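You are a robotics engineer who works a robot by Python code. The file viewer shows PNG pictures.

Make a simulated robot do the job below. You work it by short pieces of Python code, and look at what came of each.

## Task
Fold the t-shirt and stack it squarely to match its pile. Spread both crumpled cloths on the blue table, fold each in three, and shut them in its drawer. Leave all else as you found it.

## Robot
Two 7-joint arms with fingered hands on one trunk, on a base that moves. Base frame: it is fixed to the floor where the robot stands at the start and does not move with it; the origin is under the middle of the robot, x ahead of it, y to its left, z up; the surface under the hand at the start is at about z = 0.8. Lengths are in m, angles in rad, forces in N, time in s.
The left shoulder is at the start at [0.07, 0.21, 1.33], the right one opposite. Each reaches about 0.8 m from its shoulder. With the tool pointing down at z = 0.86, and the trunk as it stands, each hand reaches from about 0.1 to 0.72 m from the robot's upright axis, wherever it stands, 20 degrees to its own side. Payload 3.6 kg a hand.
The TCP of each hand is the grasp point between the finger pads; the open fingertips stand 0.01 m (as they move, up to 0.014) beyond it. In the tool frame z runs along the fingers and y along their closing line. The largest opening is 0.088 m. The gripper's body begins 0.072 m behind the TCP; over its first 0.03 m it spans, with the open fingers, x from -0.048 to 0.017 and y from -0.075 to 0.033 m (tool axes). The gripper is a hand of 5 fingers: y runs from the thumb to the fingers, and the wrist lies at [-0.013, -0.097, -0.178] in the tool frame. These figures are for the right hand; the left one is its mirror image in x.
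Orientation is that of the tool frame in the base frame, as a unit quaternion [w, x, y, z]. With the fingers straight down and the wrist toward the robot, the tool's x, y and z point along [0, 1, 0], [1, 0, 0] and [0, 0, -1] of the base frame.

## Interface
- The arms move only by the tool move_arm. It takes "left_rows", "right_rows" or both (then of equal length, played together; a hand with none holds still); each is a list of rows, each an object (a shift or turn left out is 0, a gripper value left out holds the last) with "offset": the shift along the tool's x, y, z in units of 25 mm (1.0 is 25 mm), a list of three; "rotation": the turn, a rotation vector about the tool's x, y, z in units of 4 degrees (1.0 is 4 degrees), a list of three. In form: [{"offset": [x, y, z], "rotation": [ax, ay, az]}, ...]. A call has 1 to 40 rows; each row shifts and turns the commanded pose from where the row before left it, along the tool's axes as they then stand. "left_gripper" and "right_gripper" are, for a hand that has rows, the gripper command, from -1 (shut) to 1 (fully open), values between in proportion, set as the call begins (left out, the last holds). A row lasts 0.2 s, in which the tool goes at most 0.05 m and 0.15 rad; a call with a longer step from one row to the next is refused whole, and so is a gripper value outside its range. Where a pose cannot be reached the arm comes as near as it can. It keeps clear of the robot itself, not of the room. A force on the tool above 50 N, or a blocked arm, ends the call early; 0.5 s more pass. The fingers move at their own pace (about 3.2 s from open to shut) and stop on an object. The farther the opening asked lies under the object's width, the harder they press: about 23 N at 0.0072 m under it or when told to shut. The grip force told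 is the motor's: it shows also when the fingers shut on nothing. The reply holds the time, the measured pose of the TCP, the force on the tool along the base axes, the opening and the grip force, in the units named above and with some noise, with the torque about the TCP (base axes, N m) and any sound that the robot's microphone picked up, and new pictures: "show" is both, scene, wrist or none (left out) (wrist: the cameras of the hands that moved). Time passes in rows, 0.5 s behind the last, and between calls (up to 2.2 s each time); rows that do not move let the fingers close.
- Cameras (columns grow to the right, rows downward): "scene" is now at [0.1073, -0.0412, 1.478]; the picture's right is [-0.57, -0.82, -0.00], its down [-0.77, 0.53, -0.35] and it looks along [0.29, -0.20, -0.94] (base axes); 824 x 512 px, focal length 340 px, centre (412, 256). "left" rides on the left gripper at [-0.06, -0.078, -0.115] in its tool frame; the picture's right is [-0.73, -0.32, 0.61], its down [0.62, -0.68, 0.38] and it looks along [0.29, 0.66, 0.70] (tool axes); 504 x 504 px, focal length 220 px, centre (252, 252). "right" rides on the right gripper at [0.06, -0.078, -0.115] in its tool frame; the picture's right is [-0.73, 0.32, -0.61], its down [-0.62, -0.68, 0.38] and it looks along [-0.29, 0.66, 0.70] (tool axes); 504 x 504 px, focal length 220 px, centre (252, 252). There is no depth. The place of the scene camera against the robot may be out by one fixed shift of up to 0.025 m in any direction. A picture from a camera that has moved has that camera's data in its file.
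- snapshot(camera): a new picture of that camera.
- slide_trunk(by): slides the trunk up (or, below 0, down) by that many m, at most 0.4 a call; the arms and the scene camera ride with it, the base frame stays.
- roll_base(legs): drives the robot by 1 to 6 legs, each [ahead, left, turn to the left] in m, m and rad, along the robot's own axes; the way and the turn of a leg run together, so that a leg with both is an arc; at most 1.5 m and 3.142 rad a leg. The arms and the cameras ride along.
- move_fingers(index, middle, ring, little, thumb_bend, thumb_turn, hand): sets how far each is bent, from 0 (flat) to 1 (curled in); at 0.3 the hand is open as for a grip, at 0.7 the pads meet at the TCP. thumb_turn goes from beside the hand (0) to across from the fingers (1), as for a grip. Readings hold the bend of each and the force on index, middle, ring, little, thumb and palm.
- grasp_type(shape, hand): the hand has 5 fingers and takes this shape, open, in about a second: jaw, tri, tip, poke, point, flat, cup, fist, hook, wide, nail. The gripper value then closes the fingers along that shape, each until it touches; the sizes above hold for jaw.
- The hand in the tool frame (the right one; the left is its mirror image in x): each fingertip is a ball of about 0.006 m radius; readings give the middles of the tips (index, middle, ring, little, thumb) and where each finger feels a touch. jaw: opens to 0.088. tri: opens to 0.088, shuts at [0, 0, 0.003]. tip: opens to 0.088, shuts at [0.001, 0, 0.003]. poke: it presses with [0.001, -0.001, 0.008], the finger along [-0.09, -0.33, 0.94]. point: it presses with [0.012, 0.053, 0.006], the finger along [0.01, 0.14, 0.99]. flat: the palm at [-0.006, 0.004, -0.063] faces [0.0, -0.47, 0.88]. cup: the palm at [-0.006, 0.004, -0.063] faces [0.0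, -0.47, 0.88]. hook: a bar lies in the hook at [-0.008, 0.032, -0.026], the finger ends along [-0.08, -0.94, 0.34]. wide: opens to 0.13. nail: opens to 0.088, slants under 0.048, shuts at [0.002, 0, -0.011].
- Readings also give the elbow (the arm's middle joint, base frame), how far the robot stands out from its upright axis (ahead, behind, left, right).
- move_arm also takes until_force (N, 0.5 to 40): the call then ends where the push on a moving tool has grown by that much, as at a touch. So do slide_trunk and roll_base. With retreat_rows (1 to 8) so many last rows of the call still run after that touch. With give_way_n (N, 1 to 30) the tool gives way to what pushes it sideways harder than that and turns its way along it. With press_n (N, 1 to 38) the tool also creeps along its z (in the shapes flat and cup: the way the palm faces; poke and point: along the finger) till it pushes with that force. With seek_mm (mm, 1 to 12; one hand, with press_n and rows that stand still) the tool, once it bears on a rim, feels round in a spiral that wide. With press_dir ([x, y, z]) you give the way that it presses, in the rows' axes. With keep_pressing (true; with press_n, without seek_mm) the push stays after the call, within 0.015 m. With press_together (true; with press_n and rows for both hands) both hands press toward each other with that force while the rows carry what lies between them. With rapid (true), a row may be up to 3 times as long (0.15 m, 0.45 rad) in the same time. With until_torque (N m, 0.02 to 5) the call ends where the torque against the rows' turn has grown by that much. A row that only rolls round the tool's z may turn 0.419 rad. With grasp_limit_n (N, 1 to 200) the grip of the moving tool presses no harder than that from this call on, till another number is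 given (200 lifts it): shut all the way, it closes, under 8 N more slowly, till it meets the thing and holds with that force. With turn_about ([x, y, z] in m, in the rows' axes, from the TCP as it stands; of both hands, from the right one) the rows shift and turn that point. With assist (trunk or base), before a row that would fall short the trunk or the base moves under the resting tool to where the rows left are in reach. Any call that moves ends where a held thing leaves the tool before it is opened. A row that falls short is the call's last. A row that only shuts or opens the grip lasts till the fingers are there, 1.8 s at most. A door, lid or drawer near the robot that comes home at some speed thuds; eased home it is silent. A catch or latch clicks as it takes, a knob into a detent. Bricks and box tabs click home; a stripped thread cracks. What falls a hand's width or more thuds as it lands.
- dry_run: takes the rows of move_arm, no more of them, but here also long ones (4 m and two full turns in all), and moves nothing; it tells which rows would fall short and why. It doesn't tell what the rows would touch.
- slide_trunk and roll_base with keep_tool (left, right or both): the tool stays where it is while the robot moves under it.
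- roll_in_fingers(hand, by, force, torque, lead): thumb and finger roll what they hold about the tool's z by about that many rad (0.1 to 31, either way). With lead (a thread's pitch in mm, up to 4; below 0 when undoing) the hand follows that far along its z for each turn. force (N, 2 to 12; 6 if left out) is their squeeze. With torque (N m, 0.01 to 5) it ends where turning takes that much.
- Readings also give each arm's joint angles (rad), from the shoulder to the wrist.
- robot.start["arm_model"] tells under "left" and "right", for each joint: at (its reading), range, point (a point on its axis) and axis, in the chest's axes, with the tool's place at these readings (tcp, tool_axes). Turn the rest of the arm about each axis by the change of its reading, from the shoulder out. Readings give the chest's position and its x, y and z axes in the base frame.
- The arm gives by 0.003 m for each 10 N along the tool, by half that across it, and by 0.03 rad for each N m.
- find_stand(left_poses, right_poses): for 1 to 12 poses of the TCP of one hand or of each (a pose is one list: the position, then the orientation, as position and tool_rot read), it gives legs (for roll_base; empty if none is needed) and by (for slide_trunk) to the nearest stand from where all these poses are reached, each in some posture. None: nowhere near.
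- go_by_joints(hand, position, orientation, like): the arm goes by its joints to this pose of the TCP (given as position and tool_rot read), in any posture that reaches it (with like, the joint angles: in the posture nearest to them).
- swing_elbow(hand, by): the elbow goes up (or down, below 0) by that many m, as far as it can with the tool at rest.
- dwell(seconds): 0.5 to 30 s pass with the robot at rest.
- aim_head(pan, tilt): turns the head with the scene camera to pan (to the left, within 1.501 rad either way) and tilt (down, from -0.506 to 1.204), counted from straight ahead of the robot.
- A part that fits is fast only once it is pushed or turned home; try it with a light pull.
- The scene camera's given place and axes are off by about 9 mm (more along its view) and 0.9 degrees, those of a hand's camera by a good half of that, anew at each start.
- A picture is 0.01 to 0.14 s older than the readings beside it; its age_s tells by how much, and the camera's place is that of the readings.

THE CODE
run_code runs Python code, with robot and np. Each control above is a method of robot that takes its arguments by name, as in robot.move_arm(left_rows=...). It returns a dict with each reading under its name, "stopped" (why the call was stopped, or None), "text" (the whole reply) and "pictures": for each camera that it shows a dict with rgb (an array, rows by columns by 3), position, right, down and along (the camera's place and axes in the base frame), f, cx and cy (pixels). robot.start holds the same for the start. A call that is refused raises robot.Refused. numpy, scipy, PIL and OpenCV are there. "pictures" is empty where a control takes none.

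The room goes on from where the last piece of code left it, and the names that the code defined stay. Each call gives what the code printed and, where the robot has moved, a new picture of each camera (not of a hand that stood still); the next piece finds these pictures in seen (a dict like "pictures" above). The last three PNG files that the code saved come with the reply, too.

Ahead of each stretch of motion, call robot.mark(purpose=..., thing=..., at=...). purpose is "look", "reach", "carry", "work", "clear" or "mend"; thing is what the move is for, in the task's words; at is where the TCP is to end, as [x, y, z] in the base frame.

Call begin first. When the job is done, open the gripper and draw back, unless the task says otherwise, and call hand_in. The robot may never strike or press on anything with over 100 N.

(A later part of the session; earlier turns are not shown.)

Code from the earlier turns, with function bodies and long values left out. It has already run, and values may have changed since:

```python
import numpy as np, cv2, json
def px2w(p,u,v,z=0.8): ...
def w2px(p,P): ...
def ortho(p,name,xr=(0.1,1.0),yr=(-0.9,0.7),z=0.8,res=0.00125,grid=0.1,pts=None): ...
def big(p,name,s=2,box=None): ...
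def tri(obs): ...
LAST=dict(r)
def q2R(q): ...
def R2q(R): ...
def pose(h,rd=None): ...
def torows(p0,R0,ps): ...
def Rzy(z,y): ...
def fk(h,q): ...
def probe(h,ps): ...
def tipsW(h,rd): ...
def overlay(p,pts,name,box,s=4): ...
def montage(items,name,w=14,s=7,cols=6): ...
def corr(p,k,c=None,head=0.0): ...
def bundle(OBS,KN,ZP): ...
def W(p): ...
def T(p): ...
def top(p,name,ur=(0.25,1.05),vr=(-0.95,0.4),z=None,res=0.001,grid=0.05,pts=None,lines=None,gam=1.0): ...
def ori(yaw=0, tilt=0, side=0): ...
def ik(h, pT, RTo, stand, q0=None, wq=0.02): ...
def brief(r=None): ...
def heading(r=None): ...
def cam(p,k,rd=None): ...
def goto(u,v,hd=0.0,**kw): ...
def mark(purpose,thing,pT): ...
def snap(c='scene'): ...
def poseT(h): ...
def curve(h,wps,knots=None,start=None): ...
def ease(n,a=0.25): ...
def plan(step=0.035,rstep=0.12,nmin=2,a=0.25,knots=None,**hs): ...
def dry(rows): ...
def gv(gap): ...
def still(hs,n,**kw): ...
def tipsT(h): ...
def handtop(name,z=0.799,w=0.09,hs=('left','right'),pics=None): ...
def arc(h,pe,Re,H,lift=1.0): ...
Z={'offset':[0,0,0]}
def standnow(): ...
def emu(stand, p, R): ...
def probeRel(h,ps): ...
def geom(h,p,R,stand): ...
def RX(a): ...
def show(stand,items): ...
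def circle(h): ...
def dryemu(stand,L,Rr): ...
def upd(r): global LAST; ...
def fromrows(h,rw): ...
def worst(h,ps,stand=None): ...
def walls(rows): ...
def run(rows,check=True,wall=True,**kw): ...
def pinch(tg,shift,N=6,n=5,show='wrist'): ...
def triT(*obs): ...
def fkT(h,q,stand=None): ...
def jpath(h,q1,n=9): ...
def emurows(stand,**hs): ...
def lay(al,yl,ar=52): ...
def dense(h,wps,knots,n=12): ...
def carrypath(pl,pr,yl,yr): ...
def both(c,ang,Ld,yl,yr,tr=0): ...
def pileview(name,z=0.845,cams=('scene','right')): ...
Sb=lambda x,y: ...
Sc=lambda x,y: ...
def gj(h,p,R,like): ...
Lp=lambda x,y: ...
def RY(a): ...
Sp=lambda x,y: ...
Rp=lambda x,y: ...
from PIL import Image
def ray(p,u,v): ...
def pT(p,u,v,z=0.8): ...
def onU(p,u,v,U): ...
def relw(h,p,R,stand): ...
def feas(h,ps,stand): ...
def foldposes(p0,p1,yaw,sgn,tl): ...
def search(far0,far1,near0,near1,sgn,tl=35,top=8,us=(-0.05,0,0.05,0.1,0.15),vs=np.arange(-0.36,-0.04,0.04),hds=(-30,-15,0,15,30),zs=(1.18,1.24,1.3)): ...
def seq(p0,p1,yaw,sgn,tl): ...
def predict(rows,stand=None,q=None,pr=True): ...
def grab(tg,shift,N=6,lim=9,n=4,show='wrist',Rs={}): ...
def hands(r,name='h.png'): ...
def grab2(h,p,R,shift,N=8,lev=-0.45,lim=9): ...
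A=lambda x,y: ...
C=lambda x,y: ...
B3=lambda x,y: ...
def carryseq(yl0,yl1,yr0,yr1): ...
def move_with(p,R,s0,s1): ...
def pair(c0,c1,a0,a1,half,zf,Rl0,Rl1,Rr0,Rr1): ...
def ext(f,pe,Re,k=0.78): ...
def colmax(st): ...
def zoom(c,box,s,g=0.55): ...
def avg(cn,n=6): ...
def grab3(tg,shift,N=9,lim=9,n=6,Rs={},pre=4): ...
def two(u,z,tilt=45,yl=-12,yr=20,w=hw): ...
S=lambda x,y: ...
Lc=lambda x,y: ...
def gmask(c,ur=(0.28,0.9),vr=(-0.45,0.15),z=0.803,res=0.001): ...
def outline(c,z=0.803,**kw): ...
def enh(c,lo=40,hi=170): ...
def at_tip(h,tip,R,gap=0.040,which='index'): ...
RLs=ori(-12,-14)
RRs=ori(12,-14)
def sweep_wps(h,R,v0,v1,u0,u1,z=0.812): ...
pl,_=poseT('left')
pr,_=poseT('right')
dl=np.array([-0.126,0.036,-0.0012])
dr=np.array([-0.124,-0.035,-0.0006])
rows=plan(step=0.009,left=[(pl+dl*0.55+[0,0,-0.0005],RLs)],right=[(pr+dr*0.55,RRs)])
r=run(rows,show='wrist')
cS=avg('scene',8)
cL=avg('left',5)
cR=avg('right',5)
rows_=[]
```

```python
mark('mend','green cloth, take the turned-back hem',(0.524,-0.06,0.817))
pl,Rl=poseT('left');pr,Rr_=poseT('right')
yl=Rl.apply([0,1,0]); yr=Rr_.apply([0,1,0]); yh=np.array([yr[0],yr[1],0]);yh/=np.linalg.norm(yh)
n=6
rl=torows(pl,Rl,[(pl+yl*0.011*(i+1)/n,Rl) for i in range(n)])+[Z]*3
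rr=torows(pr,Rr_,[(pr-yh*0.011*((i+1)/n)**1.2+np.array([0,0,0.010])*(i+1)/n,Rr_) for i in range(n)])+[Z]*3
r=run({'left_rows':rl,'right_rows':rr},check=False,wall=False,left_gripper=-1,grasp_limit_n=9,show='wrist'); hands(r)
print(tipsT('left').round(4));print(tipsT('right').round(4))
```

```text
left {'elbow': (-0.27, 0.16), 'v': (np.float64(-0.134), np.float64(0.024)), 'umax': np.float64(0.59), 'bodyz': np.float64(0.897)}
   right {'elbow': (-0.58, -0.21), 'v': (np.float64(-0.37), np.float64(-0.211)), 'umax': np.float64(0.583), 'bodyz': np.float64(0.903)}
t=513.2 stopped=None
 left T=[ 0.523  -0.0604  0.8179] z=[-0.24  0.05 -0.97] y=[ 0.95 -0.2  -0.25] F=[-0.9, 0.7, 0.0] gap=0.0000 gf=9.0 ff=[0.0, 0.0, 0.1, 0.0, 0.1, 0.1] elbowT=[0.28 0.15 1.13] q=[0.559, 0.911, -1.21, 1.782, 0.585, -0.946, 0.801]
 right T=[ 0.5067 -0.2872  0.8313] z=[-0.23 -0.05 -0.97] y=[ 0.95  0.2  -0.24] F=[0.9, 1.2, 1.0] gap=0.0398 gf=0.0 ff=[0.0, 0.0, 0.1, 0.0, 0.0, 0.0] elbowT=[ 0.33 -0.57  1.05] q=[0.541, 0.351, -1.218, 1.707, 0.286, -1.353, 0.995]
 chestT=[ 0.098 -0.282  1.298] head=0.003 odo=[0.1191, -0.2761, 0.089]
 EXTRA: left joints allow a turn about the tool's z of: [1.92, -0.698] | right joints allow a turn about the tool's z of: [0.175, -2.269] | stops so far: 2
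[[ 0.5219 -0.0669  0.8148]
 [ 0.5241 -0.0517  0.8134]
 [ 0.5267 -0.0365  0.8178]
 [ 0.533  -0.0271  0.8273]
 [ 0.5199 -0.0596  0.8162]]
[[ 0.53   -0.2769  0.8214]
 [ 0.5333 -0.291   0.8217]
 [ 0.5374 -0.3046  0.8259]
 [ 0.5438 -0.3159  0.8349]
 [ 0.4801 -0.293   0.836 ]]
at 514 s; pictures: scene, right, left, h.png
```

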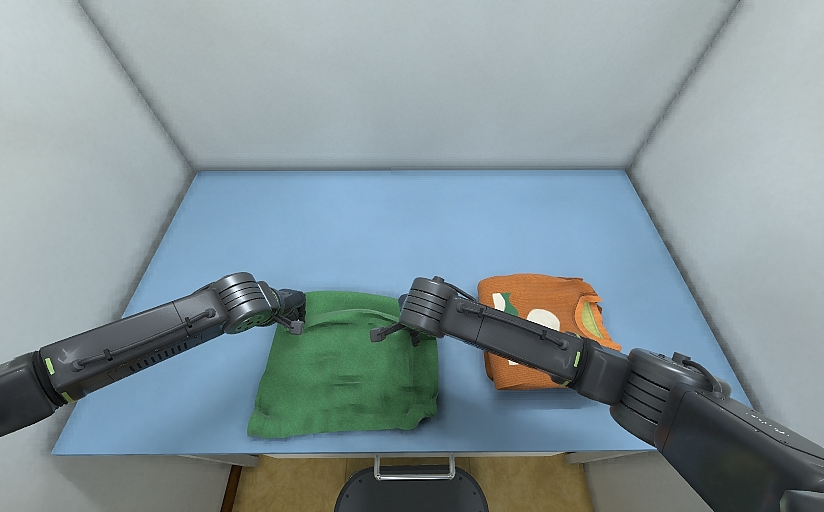

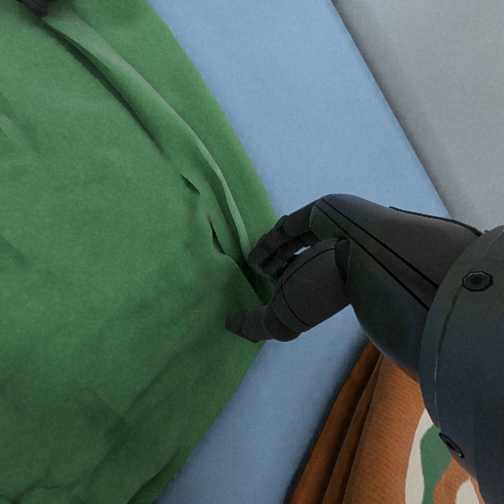

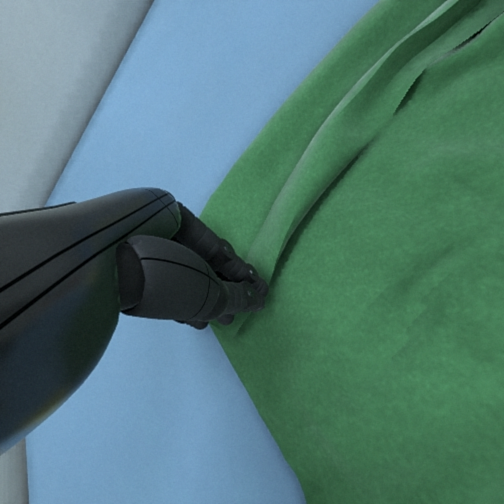

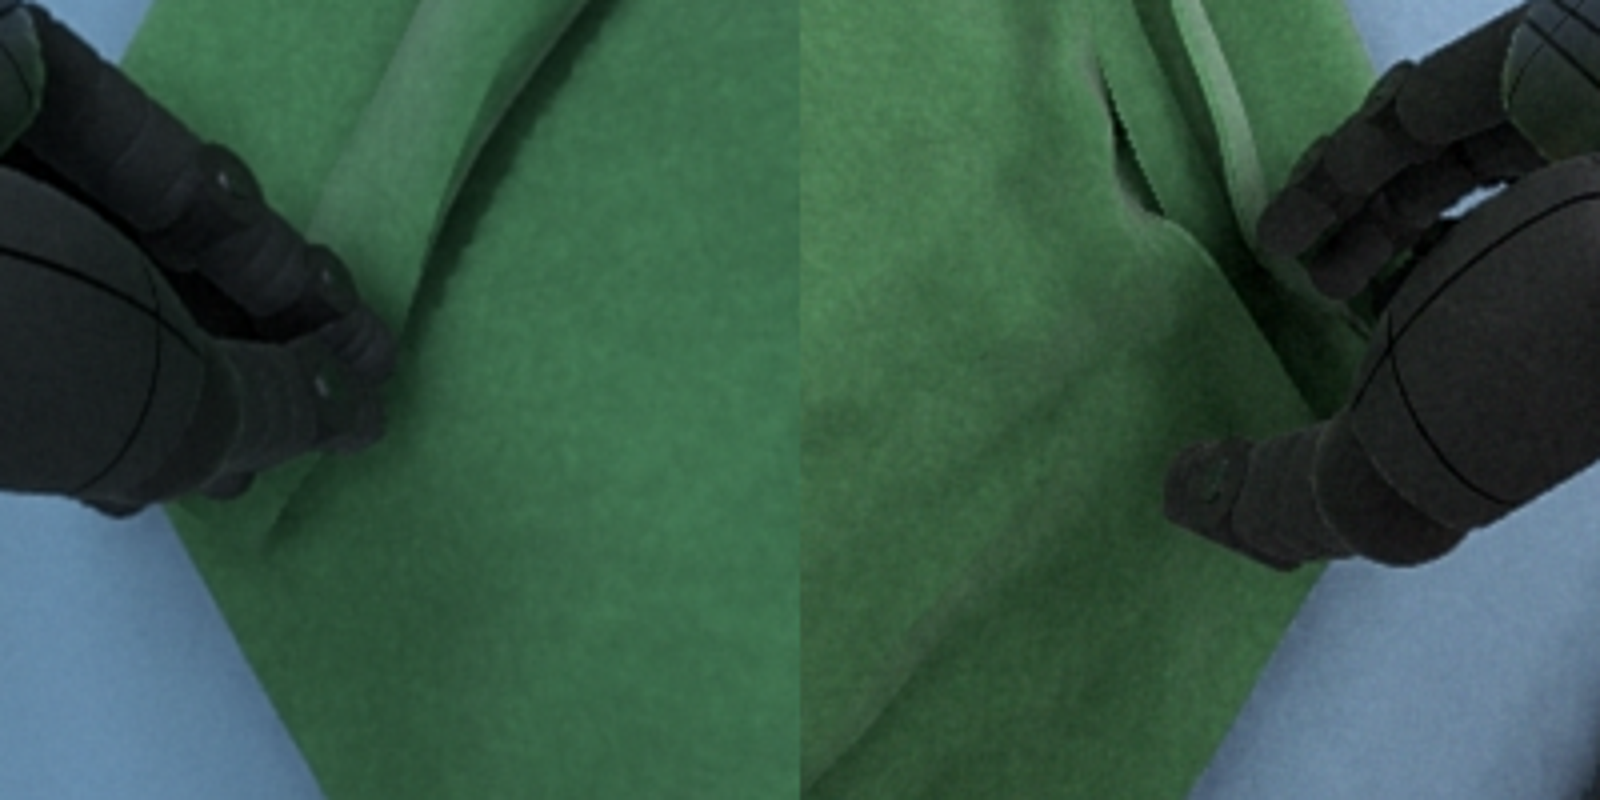

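```python
st0=standnow()
for NS in [(-0.14,-0.25,0.0,st0[3]),(-0.10,-0.25,0.0,st0[3])]:
    RLg=ori(-45,0);RRg=ori(45,0)
    seqL=[((0.358,-0.028,0.86),RLg),((0.358,-0.028,0.812),RLg),((0.45,-0.04,1.0),RY(20)*RLg),((0.57,-0.055,1.23),RY(40)*RLg),((0.40,-0.055,1.05),RY(25)*RLg),((0.535,-0.055,0.92),RY(0)*RLg),((0.42,-0.055,0.82),RY(10)*RLg)]
    seqR=[((p[0],p[1]-0.28,p[2]),R*RLg.inv()*RRg) for p,R in seqL]
    print(NS)
    for h,sq in (('left',seqL),('right',seqR)):
        q=np.array(LAST[h+'_joint angles'])
        for p,R in sq:
            q,e1,e2,el=ik(h,np.array(p),R,NS,q0=q,wq=0.05)
            print(h,p,geom(h,p,R,NS),np.round(e1,4),np.round(e2,3),el.round(2),q.round(2))
    dryemu(NS,seqL,seqR)
```

```text
(-0.14, -0.25, 0.0, np.float64(1.2984))
left (0.358, -0.028, 0.86) (np.float64(0.46095045500428306), 42, (-0.18, 0.2)) 0.0 0.0 [0.07 0.19 1.15] [ 0.68  0.93 -1.18  1.59  1.19 -0.61 -0.22]
left (0.358, -0.028, 0.812) (np.float64(0.4896710344390973), 57, (-0.16, 0.18)) 0.0 0.0 [0.07 0.17 1.12] [ 0.64  0.85 -1.2   1.44  1.24 -0.52 -0.35]
left (0.45, -0.04, 1.0) (np.float64(0.4386911869184964), 27, (-0.2, 0.2)) 0.0 0.0 [0.09 0.19 1.17] [ 0.81  0.93 -1.02  1.7   1.01 -0.62 -0.15]
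left (0.57, -0.055, 1.23) (np.float64(0.48607521097007056), 28, (-0.18, 0.17)) 0.0 0.0 [0.16 0.15 1.23] [ 1.23  0.73 -0.93  1.45  1.09 -0.71 -0.34]
left (0.4, -0.055, 1.05) (np.float64(0.36530825186692545), 22, (-0.24, 0.23)) 0.0 0.0 [0.05 0.22 1.18] [ 0.72  1.06 -0.93  2.03  0.78 -0.69  0.11]
left (0.535, -0.055, 0.92) (np.float64(0.5855566415326909), 72, (-0.07, 0.06)) 0.001 0.0 [0.19 0.05 1.15] [ 0.99  0.34 -0.8   0.67  1.27 -0.95 -0.79]
left (0.42, -0.055, 0.82) (np.float64(0.5132757622514809), 57, (-0.16, 0.15)) 0.0 0.0 [0.07 0.12 1.07] [ 0.46  0.59 -0.75  1.29  1.05 -0.61 -0.6 ]
right (0.358, -0.30800000000000005, 0.86) (np.float64(0.4581734489289454), 38, (-0.61, -0.23)) 0.0 0.0 [ 0.12 -0.61  1.1 ] [ 0.73  0.59 -1.25  1.6   0.73 -0.77  0.25]
right (0.358, -0.30800000000000005, 0.812) (np.float64(0.48705780899544665), 43, (-0.59, -0.25)) 0.0 0.0 [ 0.11 -0.59  1.09] [ 0.69  0.53 -1.28  1.45  0.72 -0.65  0.2 ]
right (0.45, -0.32, 1.0) (np.float64(0.436200720562694), 28, (-0.63, -0.22)) 0.0 0.0 [ 0.14 -0.62  1.14] [ 0.89  0.63 -1.14  1.71  0.62 -0.79  0.24]
right (0.57, -0.335, 1.23) (np.float64(0.4843109813073457), 23, (-0.61, -0.26)) 0.0 0.0 [ 0.2  -0.59  1.24] [ 1.29  0.54 -1.04  1.46  0.81 -0.76 -0.03]
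right (0.4, -0.335, 1.05) (np.float64(0.3629574834293331), 26, (-0.67, -0.2)) 0.0 0.0 [ 0.11 -0.66  1.15] [ 0.83  0.78 -1.07  2.04  0.51 -0.91  0.35]
right (0.535, -0.335, 0.92) (np.float64(0.5840929689170464), 65, (-0.51, -0.37)) 0.001 0.0 [ 0.2  -0.49  1.15] [ 1.    0.17 -0.85  0.69  1.11 -0.89 -0.57]
right (0.42, -0.335, 0.82) (np.float64(0.5116053400914852), 46, (-0.59, -0.28)) 0.0 0.0 [ 0.08 -0.55  1.05] [ 0.47  0.38 -0.78  1.29  0.69 -0.66 -0.32]
dry n=7: every row is in reach
(-0.1, -0.25, 0.0, np.float64(1.2984))
left (0.358, -0.028, 0.86) (np.float64(0.42954287275920344), 37, (-0.2, 0.21)) 0.0 0.0 [0.09 0.21 1.16] [ 0.69  1.04 -1.29  1.75  1.06 -0.53 -0.04]
left (0.358, -0.028, 0.812) (np.float64(0.46022763882477685), 52, (-0.18, 0.2)) 0.0 0.0 [0.1  0.2  1.14] [ 0.65  0.95 -1.33  1.6   1.09 -0.43 -0.13]
left (0.45, -0.04, 1.0) (np.float64(0.4021262436658524), 24, (-0.22, 0.22)) 0.0 0.0 [0.1  0.22 1.19] [ 0.82  1.05 -1.12  1.87  0.89 -0.57  0.05]
left (0.57, -0.055, 1.23) (np.float64(0.44652263521881547), 21, (-0.21, 0.19)) 0.0 0.0 [0.18 0.18 1.24] [ 1.24  0.87 -1.01  1.66  1.03 -0.7  -0.15]
left (0.4, -0.055, 1.05) (np.float64(0.32816879470277416), 21, (-0.25, 0.24)) 0.0 0.0 [0.07 0.24 1.21] [ 0.75  1.19 -1.04  2.18  0.65 -0.65  0.31]
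left (0.535, -0.055, 0.92) (np.float64(0.5484052680387178), 72, (-0.13, 0.11)) 0.0 0.0 [0.2  0.1  1.14] [ 0.9   0.54 -0.95  1.05  1.3  -0.9  -0.55]
left (0.42, -0.055, 0.82) (np.float64(0.48262234289324635), 54, (-0.18, 0.17)) 0.0 0.0 [0.09 0.15 1.08] [ 0.42  0.73 -0.87  1.47  0.95 -0.53 -0.37]
right (0.358, -0.30800000000000005, 0.86) (np.float64(0.42656144560076986), 36, (-0.63, -0.21)) 0.0 0.0 [ 0.14 -0.62  1.1 ] [ 0.69  0.66 -1.3   1.76  0.62 -0.8   0.39]
right (0.358, -0.30800000000000005, 0.812) (np.float64(0.45744624479059676), 42, (-0.61, -0.23)) 0.0 0.0 [ 0.14 -0.61  1.09] [ 0.64  0.6  -1.32  1.6   0.58 -0.68  0.36]
right (0.45, -0.32, 1.0) (np.float64(0.3994078454215225), 27, (-0.65, -0.21)) 0.0 0.0 [ 0.17 -0.64  1.14] [ 0.86  0.71 -1.17  1.88  0.52 -0.84  0.37]
right (0.57, -0.335, 1.23) (np.float64(0.44460148409338546), 22, (-0.64, -0.23)) 0.0 0.0 [ 0.22 -0.62  1.24] [ 1.27  0.63 -1.06  1.67  0.73 -0.83  0.11]
right (0.4, -0.335, 1.05) (np.float64(0.3255499557855247), 24, (-0.68, -0.19)) 0.0 0.0 [ 0.14 -0.67  1.16] [ 0.82  0.85 -1.12  2.19  0.42 -0.95  0.47]
right (0.535, -0.335, 0.92) (np.float64(0.5468421654443844), 49, (-0.56, -0.31)) 0.0 0.0 [ 0.21 -0.54  1.13] [ 0.92  0.35 -0.99  1.05  1.08 -0.89 -0.32]
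right (0.42, -0.335, 0.82) (np.float64(0.4808454447689526), 45, (-0.61, -0.26)) 0.0 0.0 [ 0.1  -0.58  1.05] [ 0.43  0.49 -0.89  1.48  0.59 -0.65 -0.09]
dry n=7: every row is in reach
at 516 s; pictures: scene
```

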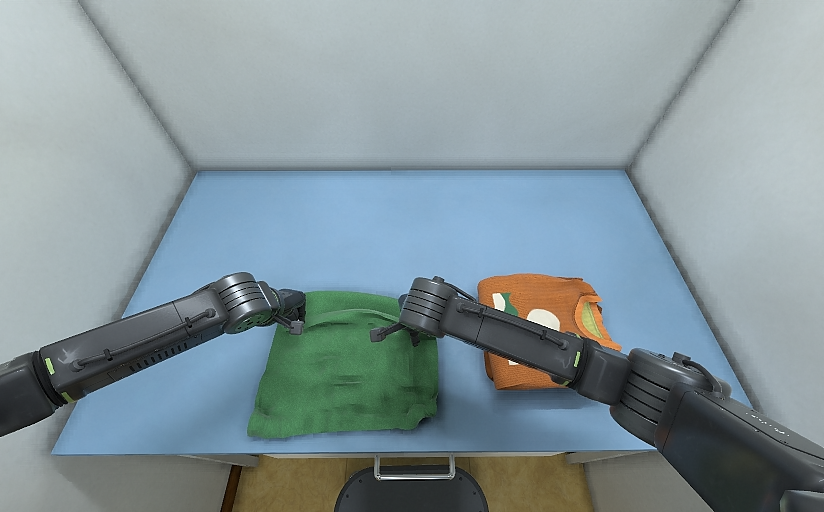

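```python
NS=(-0.13,-0.25,0.0,st0[3])
mark('mend','green cloth, near corners',(0.358,-0.028,0.812))
lt=move_with((0.358,-0.028,0.862),RLg,NS,st0); rt=move_with((0.372,-0.308,0.862),RRg,NS,st0)
pl,_=poseT('left');pr,_=poseT('right')
rows=plan(step=0.022,rstep=0.11,knots=[0.35,1.0],left=[(pl+[0.008,0,0.032],ori(-20,-10)),lt],right=[(pr+[0.015,-0.005,0.025],ori(20,-10)),rt])
predict(rows)
r=run(rows,left_gripper=gv(0.041))
goto(*NS[:3]); brief()
cS=avg('scene',6);cL=avg('left',4);cR=avg('right',4)
a=top(cL,None,ur=(0.30,0.44),vr=(-0.11,0.03),z=0.804,res=0.0002,grid=0.02,gam=0.7,pts=tipsT('left'))
b=top(cR,None,ur=(0.30,0.44),vr=(-0.37,-0.23),z=0.804,res=0.0002,grid=0.02,gam=0.6,pts=tipsT('right'))
Image.fromarray(np.hstack([a[:699,:699],b[:699,:699]])).save('a.png')
top(cS,'c.png',ur=(0.28,0.70),vr=(-0.42,0.1),z=0.806,res=0.0006,grid=0.05,gam=0.7)
```

```text
left elbow v 0.16 0.18 z 1.13 1.16 end [0.31 0.17 1.16] [ 0.77  0.98 -1.32  1.64  1.18 -0.54 -0.15]
right elbow v -0.64 -0.57 z 1.05 1.11 end [ 0.36 -0.64  1.11] [ 0.76  0.59 -1.27  1.59  0.75 -0.76  0.25]
dry n=10: every row is in reach
   left {'elbow': (-0.27, 0.18), 'v': (np.float64(-0.133), np.float64(0.079)), 'umax': np.float64(0.662), 'bodyz': np.float64(0.902)}
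   right {'elbow': (-0.64, -0.21), 'v': (np.float64(-0.476), np.float64(-0.215)), 'umax': np.float64(0.676), 'bodyz': np.float64(0.915)}
t=520.9 stopped=None
 left T=[ 0.5854 -0.0583  0.8629] z=[ 0. -0. -1.] y=[ 0.71 -0.71  0.  ] F=[-0.3, 0.8, -0.4] gap=0.0385 gf=0.2 ff=[0.1, 0.0, 0.0, 0.0, 0.0, 0.1] elbowT=[0.3  0.17 1.16] q=[0.768, 0.986, -1.319, 1.646, 1.192, -0.538, -0.157]
 right T=[ 0.5997 -0.3375  0.8615] z=[-0.  0. -1.] y=[0.71 0.71 0.  ] F=[0.8, 0.7, 1.3] gap=0.0398 gf=0.0 ff=[0.0, 0.1, 0.0, 0.0, 0.0, 0.0] elbowT=[ 0.36 -0.64  1.1 ] q=[0.752, 0.581, -1.265, 1.595, 0.75, -0.773, 0.251]
 chestT=[ 0.098 -0.282  1.298] head=0.003 odo=[0.1191, -0.2761, 0.089]
 EXTRA: left joints allow a turn about the tool's z of: [2.269, -1.222] | right joints allow a turn about the tool's z of: [1.047, -1.571] | stops so far: 2
t=523.4 stopped=None
 left T=[ 0.3571 -0.0257  0.8625] z=[ 0. -0. -1.] y=[ 0.71 -0.71  0.  ] F=[-0.2, 0.7, -0.4] gap=0.0385 gf=0.1 ff=[0.0, 0.1, 0.1, 0.0, 0.1, 0.0] elbowT=[0.07 0.2  1.16] q=[0.768, 0.986, -1.319, 1.644, 1.192, -0.538, -0.159]
 right T=[ 0.3698 -0.305   0.8609] z=[-0.  0. -1.] y=[ 0.71  0.71 -0.  ] F=[0.7, 1.0, 1.5] gap=0.0398 gf=0.1 ff=[0.0, 0.0, 0.0, 0.0, 0.1, 0.0] elbowT=[ 0.12 -0.6   1.1 ] q=[0.752, 0.579, -1.265, 1.592, 0.752, -0.771, 0.248]
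 chestT=[-0.131 -0.246  1.298] head=-0.003 odo=[-0.1174, -0.2605, 0.078]
 EXTRA: stops so far: 2
at 523 s; pictures: scene, right, left, a.png, c.png
```

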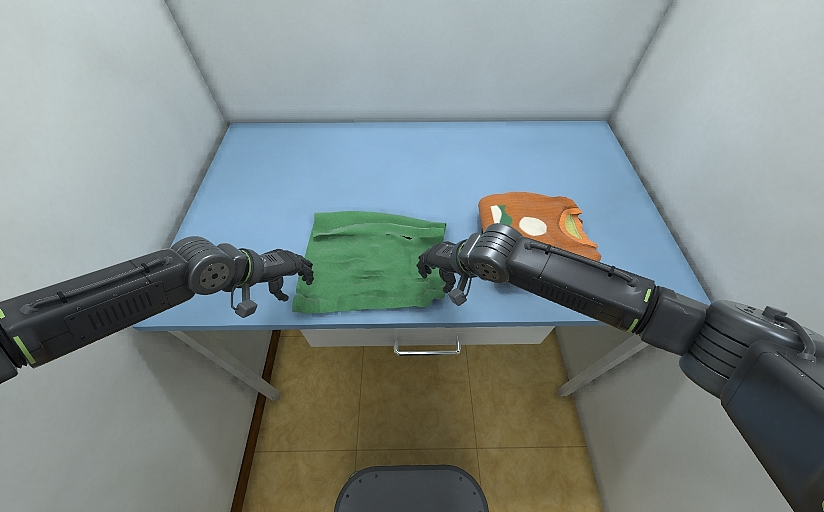

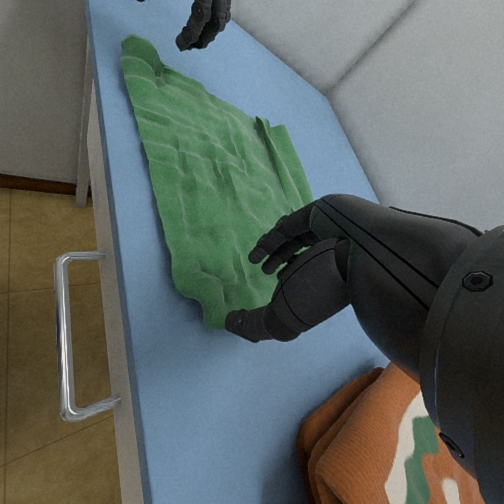

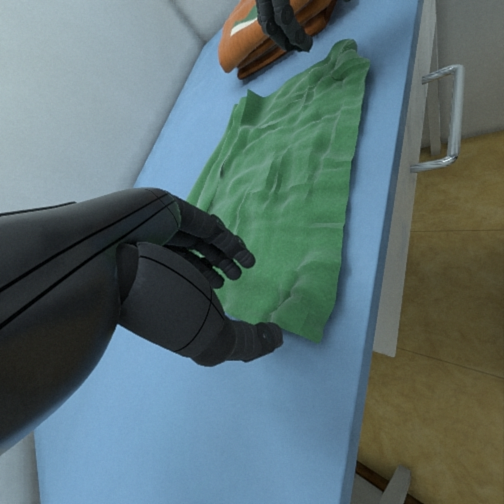

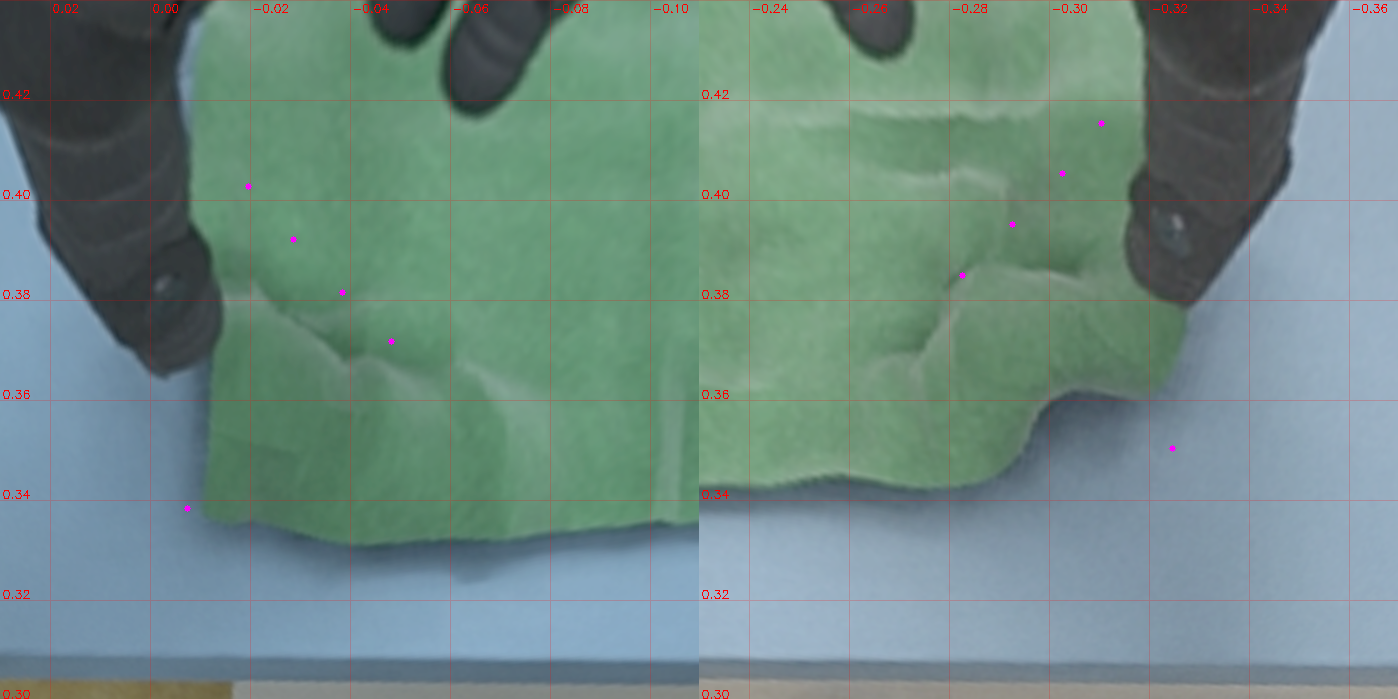

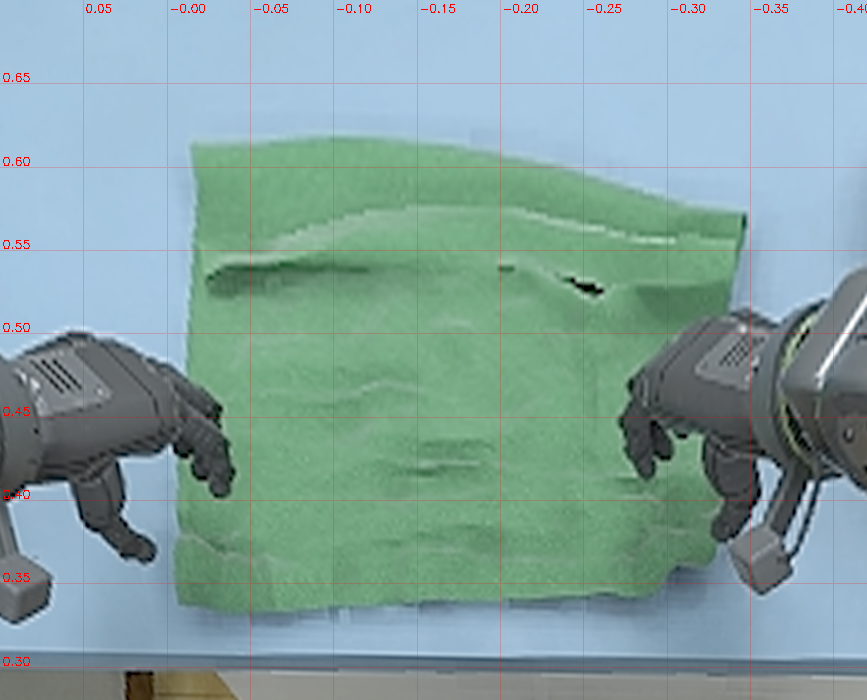

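```python
Image.fromarray(np.hstack([zoom(cR,(150,240,270,360),7,0.6),zoom(cL,(300,15,390,105),9,0.6)[:840].repeat(1,0) if False else cv2.resize(zoom(cL,(300,15,390,105),9,0.6),(840,840))])).save('a.png')
print(T(cL['position']),T(cR['position']))
big(cS,'b.png',8,(380,200,480,320))
```

```text
[ 0.27130694 -0.01595191  0.96386306] [ 0.27288251 -0.32339981  0.97625603]
at 523 s; pictures: a.png, b.png
```

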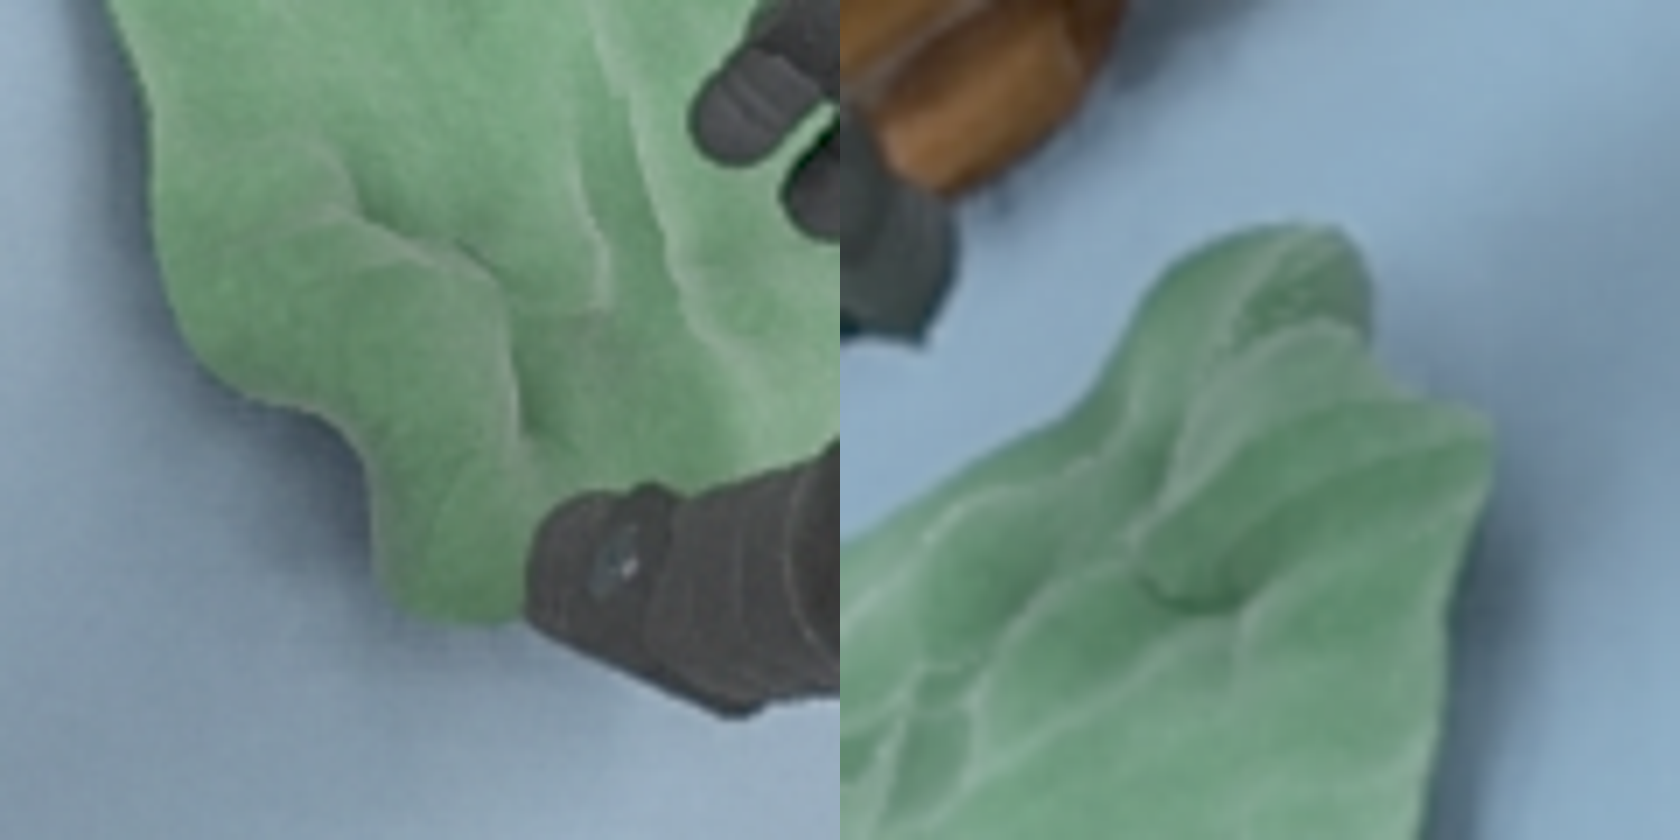

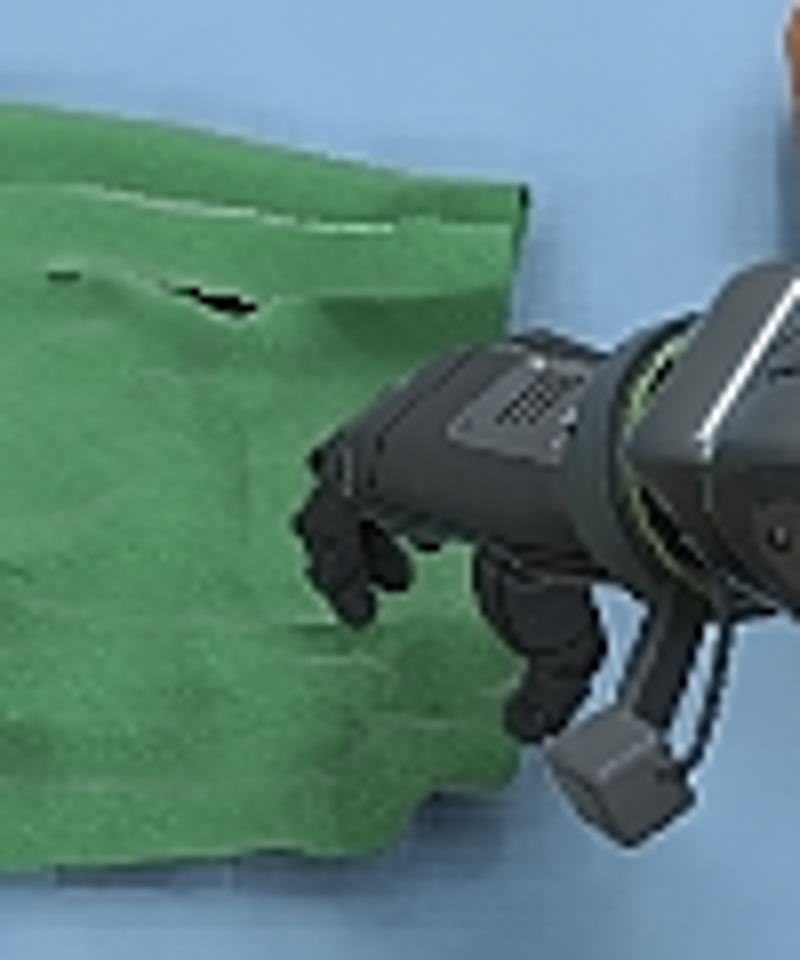

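```python
RLd=ori(0,-5);RRd=ori(0,-5); G=0.045
tl=at_tip('left',(0.367,-0.041,0.8095),RLd,G); tr=at_tip('right',(0.378,-0.280,0.8095),RRd,G)
print(tl,tr)
L1=[(tl+[0,0,0.03],RLd),(tl,RLd)]; R1=[(tr+[0,0,0.03],RRd),(tr,RRd)]
L2=[(tl-[0.046,0,0],RLd),((0.301,-0.036,0.807),ori(0,40))]; R2=[(tr-[0.060,0,0],RRd),((0.300,-0.285,0.807),ori(0,40))]
L3=[((0.40,-0.04,0.98),ori(0,40)),((0.57,-0.06,1.23),ori(0,45)),((0.40,-0.06,1.05),ori(0,30)),((0.535,-0.06,0.92),ori(0,10)),((0.42,-0.06,0.83),ori(0,38))]
R3=[((p[0],p[1]-0.249,p[2]),R) for p,R in L3]
full=plan(step=0.09,rstep=0.3,a=0,left=L1+L2+L3,right=R1+R2+R3); dry(full);walls(full);predict(full)
rows=plan(step=0.015,rstep=0.12,knots=[0.72,1.0],left=L1,right=R1); dry(rows); predict(rows)
```

```text
[ 0.3389135  -0.036       0.81547062] [ 0.3499135  -0.285       0.81547062]
dry n=25: every row is in reach
   left {'elbow': (-0.29, 0.21), 'v': (np.float64(-0.145), np.float64(0.092)), 'umax': np.float64(0.612), 'bodyz': np.float64(0.83)}
   right {'elbow': (-0.61, -0.16), 'v': (np.float64(-0.418), np.float64(-0.2)), 'umax': np.float64(0.612), 'bodyz': np.float64(0.828)}
left elbow v 0.1 0.2 z 1.04 1.19 end [0.03 0.11 1.04] [ 0.27  0.58 -0.96  1.45 -1.02 -0.7   1.86]
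right elbow v -0.59 -0.48 z 1.01 1.18 end [ 0.03 -0.51  1.01] [ 0.26  0.25 -0.92  1.33 -1.08 -0.76  1.67]
dry n=12: every row is in reach
left elbow v 0.17 0.2 z 1.09 1.16 end [0.05 0.17 1.09] [ 0.45  0.79 -1.06  1.71  0.31 -0.98  1.03]
right elbow v -0.6 -0.53 z 1.05 1.1 end [ 0.1  -0.53  1.05] [ 0.52  0.33 -1.12  1.53  0.12 -1.21  1.1 ]
at 523 s; pictures: scene
```

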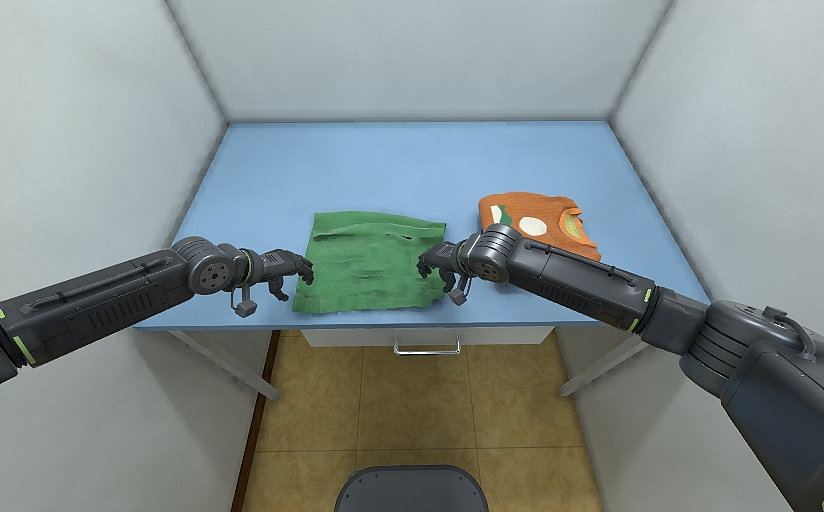

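```python
mark('reach','green cloth, near edge',(0.301,-0.036,0.807))
r=run(rows,left_gripper=gv(G),right_gripper=gv(G))
n=6
def hrow(R,d): return {'offset':[float(x) for x in R.inv().apply(d)/0.025]}
ss=np.diff(np.r_[0,ease(n,0.25)])
rws={'left_rows':[Z]*2+[hrow(RLd,np.array([-0.046*s,0,0])) for s in ss],'right_rows':[Z]*2+[hrow(RRd,np.array([-0.060*s,0,0])) for s in ss]}
r=run(rws,check=False,press_n=4,show='wrist'); hands(r)
print(tipsT('left').round(4));print(tipsT('right').round(4))
handtop('a.png',z=0.802,w=0.07,pics=r['pictures'])
```

```text
dry n=12: every row is in reach
   left {'elbow': (-0.25, 0.21), 'v': (np.float64(-0.121), np.float64(0.109)), 'umax': np.float64(0.432), 'bodyz': np.float64(0.902)}
   right {'elbow': (-0.61, -0.19), 'v': (np.float64(-0.44), np.float64(-0.2)), 'umax': np.float64(0.445), 'bodyz': np.float64(0.902)}
t=526.6 stopped=None
 left T=[ 0.3383 -0.0358  0.816 ] z=[-0.09  0.   -1.  ] y=[ 1.   -0.   -0.09] F=[-0.6, 0.6, 0.1] gap=0.0434 gf=0.1 ff=[0.0, 0.0, 0.0, 0.0, 0.0, 0.0] elbowT=[0.05 0.17 1.1 ] q=[0.476, 0.805, -1.087, 1.716, 0.321, -0.969, 1.042]
 right T=[ 0.349  -0.2847  0.8162] z=[-0.09  0.   -1.  ] y=[ 1.    0.   -0.09] F=[0.9, 1.2, 1.6] gap=0.0437 gf=0.1 ff=[0.1, 0.0, 0.1, 0.0, 0.0, 0.0] elbowT=[ 0.09 -0.53  1.05] q=[0.527, 0.326, -1.124, 1.531, 0.117, -1.222, 1.103]
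 chestT=[-0.133 -0.246  1.297] head=-0.003 odo=[-0.1174, -0.2605, 0.078]
 EXTRA: left joints allow a turn about the tool's z of: [0.698, -0.524] | right joints allow a turn about the tool's z of: [0.175, -2.269] | stops so far: 2
   left {'elbow': (-0.25, 0.19), 'v': (np.float64(-0.121), np.float64(0.037)), 'umax': np.float64(0.398), 'bodyz': np.float64(0.902)}
   right {'elbow': (-0.57, -0.18), 'v': (np.float64(-0.358), np.float64(-0.2)), 'umax': np.float64(0.409), 'bodyz': np.float64(0.902)}
t=528.9 stopped=None
 left T=[ 0.292  -0.0359  0.8133] z=[-0.08  0.   -1.  ] y=[ 1.   -0.   -0.08] F=[0.6, 1.0, 1.8] gap=0.0463 gf=0.1 ff=[0.0, 0.0, 0.0, 0.0, 0.0, 0.0] elbowT=[0.02 0.18 1.1 ] q=[0.361, 0.874, -1.077, 1.859, 0.213, -0.993, 1.138]
 right T=[ 0.2899 -0.2851  0.8157] z=[-0.09  0.   -1.  ] y=[ 1.    0.   -0.09] F=[1.3, 1.1, 1.3] gap=0.0437 gf=0.0 ff=[0.1, 0.0, 0.1, 0.0, 0.1, 0.1] elbowT=[ 0.06 -0.55  1.03] q=[0.41, 0.391, -1.147, 1.728, 0.019, -1.309, 1.173]
 chestT=[-0.133 -0.246  1.297] head=-0.003 odo=[-0.1174, -0.2605, 0.078]
 EXTRA: left joints allow a turn about the tool's z of: [0.698, -0.524] | right joints allow a turn about the tool's z of: [0.175, -2.967] | stops so far: 2
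[[ 3.207e-01 -4.070e-02  8.071e-01]
 [ 3.192e-01 -2.710e-02  8.078e-01]
 [ 3.203e-01 -1.340e-02  8.109e-01]
 [ 3.229e-01  3.000e-04  8.210e-01]
 [ 2.622e-01 -3.630e-02  8.130e-01]]
[[ 0.3173 -0.2799  0.8102]
 [ 0.3187 -0.2936  0.8098]
 [ 0.319  -0.3086  0.8126]
 [ 0.3216 -0.3216  0.824 ]
 [ 0.2609 -0.2861  0.8171]]
at 529 s; pictures: scene, right, left, h.png, a.png
```

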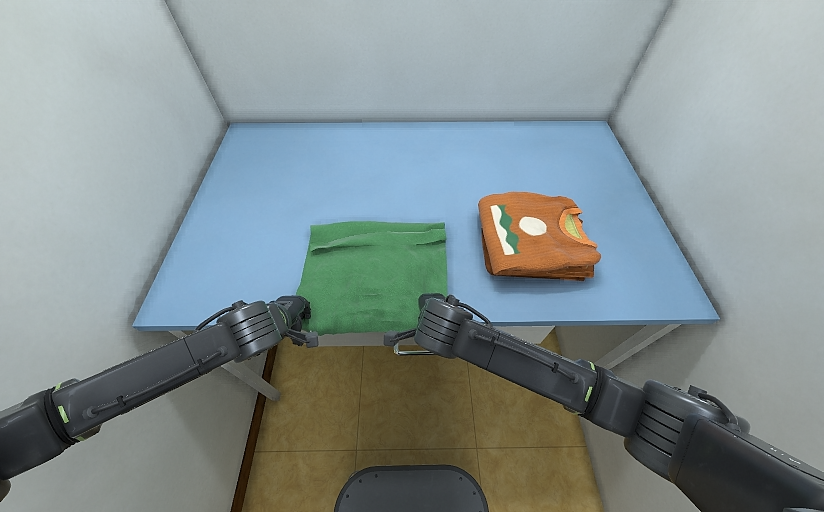

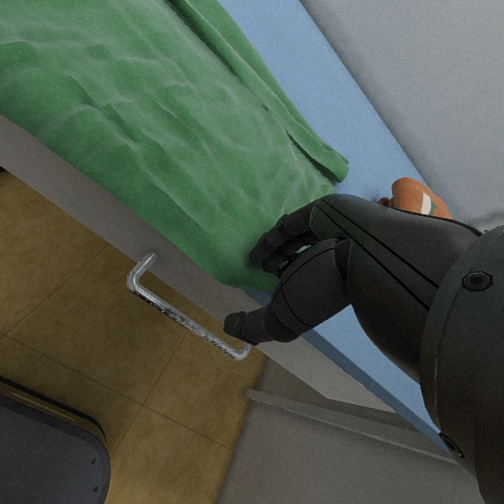

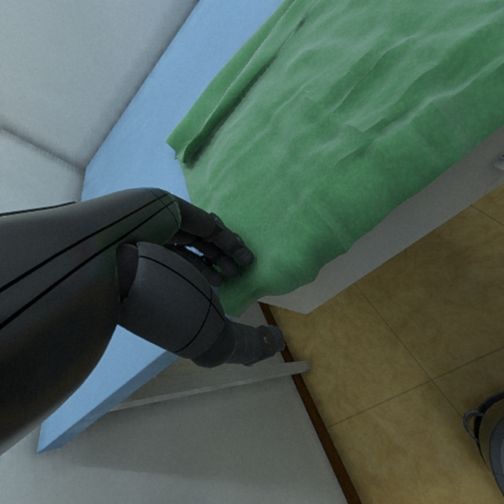

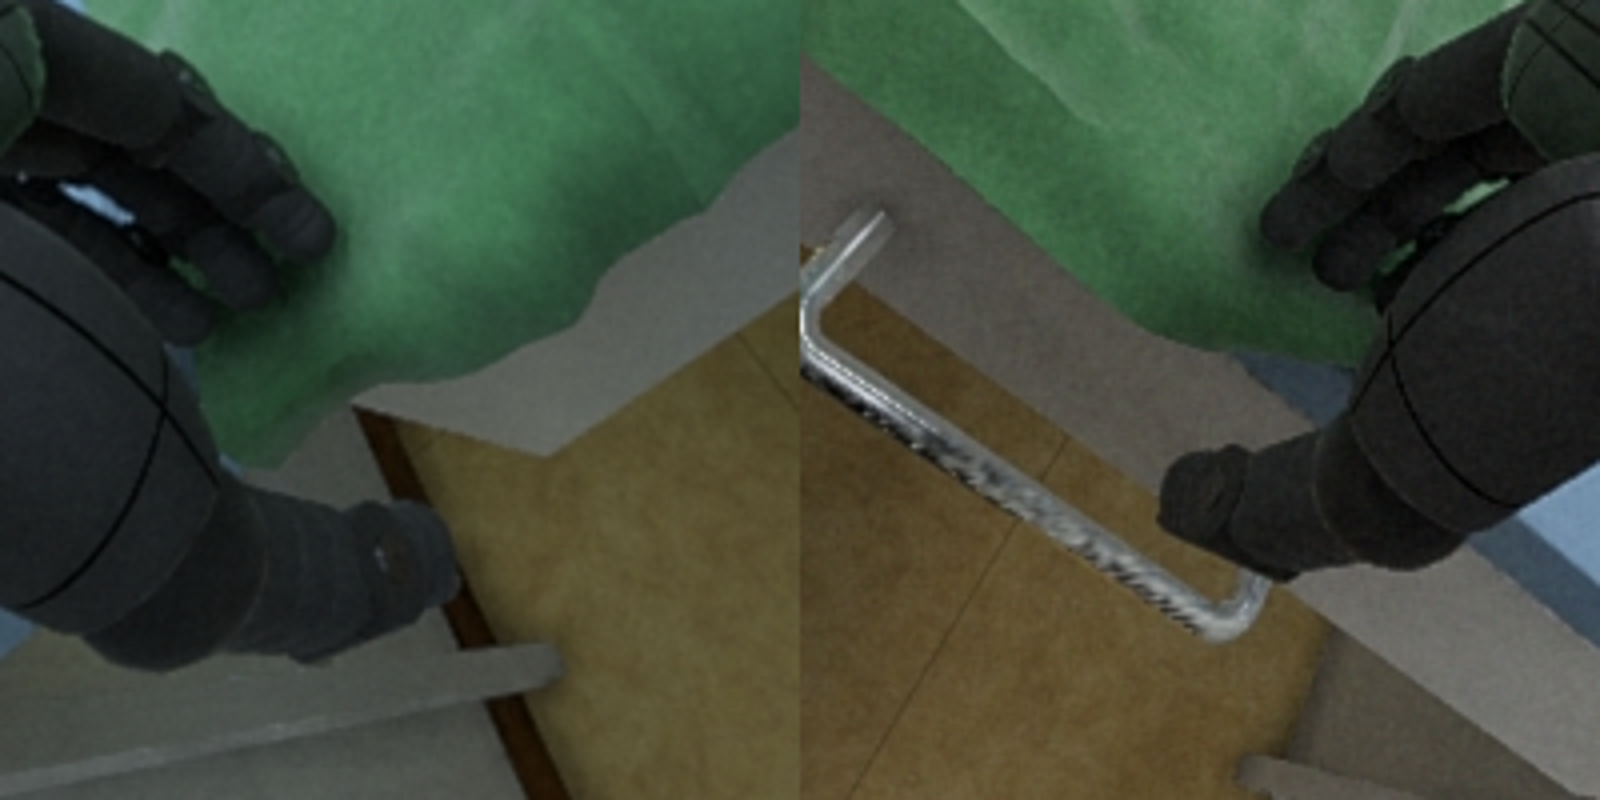

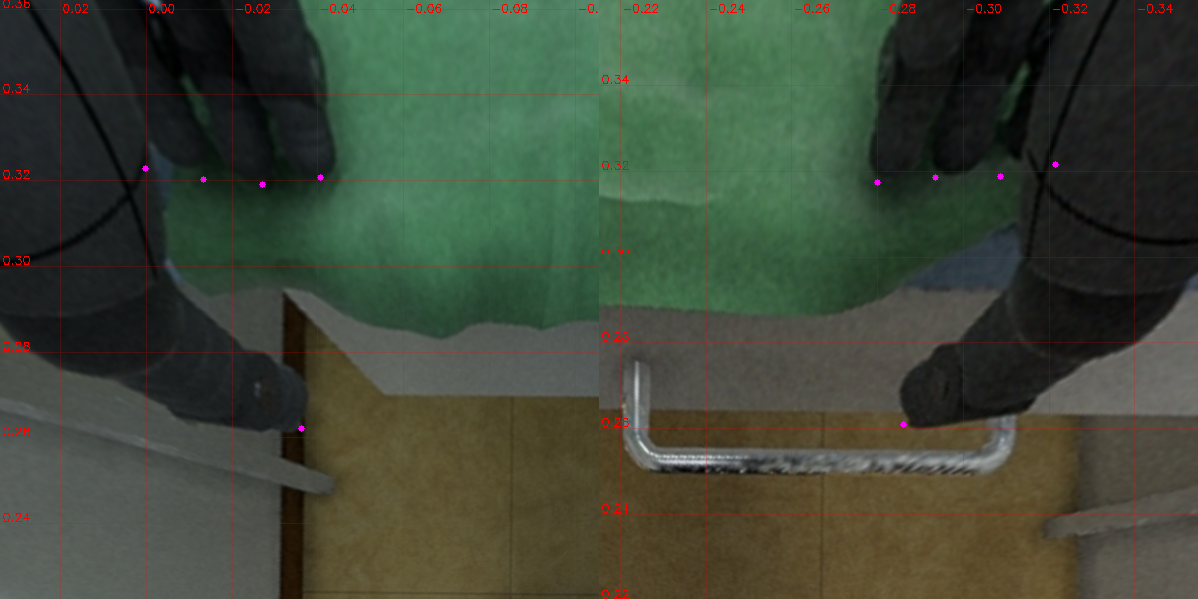

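```python
cL0=avg('left',3);cR0=avg('right',3)
R40=ori(0,42)
rows=plan(step=0.01,rstep=0.12,knots=[0.3,1.0],left=[((0.292,-0.037,0.818),ori(0,9)),((0.295,-0.040,0.804),R40)],right=[((0.291,-0.283,0.819),ori(0,9)),((0.295,-0.276,0.804),R40)])
predict(rows)
r=run(rows,show='wrist'); hands(r)
print(tipsT('left').round(4));print(tipsT('right').round(4))
cL=avg('left',3);cR=avg('right',3)
Image.fromarray(np.vstack([np.hstack([zoom(cL0,(180,160,480,400),3,0.6),zoom(cR0,(24,160,324,400),3,0.6)]),np.hstack([zoom(cL,(180,160,480,400),3,0.6),zoom(cR,(24,160,324,400),3,0.6)])])).save('a.png')
```

```text
left elbow v 0.15 0.19 z 1.05 1.1 end [-0.05  0.15  1.05] [ 0.    0.72 -1.03  1.6  -1.35 -0.92  2.14]
right elbow v -0.55 -0.53 z 1.01 1.03 end [ 0.01 -0.53  1.01] [ 0.25  0.34 -1.39  1.44 -1.18 -1.2   1.93]
dry n=9: every row is in reach
   left {'elbow': (-0.26, 0.2), 'v': (np.float64(-0.125), np.float64(0.037)), 'umax': np.float64(0.352), 'bodyz': np.float64(0.811)}
   right {'elbow': (-0.57, -0.18), 'v': (np.float64(-0.358), np.float64(-0.191)), 'umax': np.float64(0.35), 'bodyz': np.float64(0.811)}
t=531.3 stopped=None
 left T=[ 0.2949 -0.0397  0.803 ] z=[ 0.66  0.   -0.75] y=[0.75 0.   0.66] F=[1.9, 2.1, -0.1] gap=0.0445 gf=0.0 ff=[0.1, 0.0, 0.1, 0.0, 0.0, 0.0] elbowT=[-0.06  0.14  1.05] q=[-0.049, 0.695, -0.942, 1.602, -1.388, -0.862, 2.128]
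 right T=[ 0.2951 -0.2754  0.8044] z=[ 0.67 -0.   -0.74] y=[0.74 0.   0.67] F=[1.6, 0.1, 1.1] gap=0.0437 gf=0.2 ff=[0.1, 0.0, 0.0, 0.1, 0.0, 0.1] elbowT=[ 0.01 -0.53  1.01] q=[0.225, 0.326, -1.349, 1.436, -1.204, -1.182, 1.913]
 chestT=[-0.134 -0.246  1.298] head=-0.003 odo=[-0.1174, -0.2605, 0.078]
 EXTRA: left joints allow a turn about the tool's z of: [4.363, -2.269] | right joints allow a turn about the tool's z of: [1.047, -2.443] | stops so far: 2
[[ 0.3182 -0.0447  0.8196]
 [ 0.3194 -0.0305  0.8194]
 [ 0.3161 -0.017   0.8217]
 [ 0.3104 -0.0033  0.8306]
 [ 0.2745 -0.0402  0.7813]]
[[ 0.3178 -0.2702  0.8207]
 [ 0.319  -0.2839  0.8216]
 [ 0.3171 -0.2989  0.8237]
 [ 0.3106 -0.3119  0.8333]
 [ 0.2744 -0.2765  0.7841]]
at 531 s; pictures: scene, right, left, h.png, a.png
```

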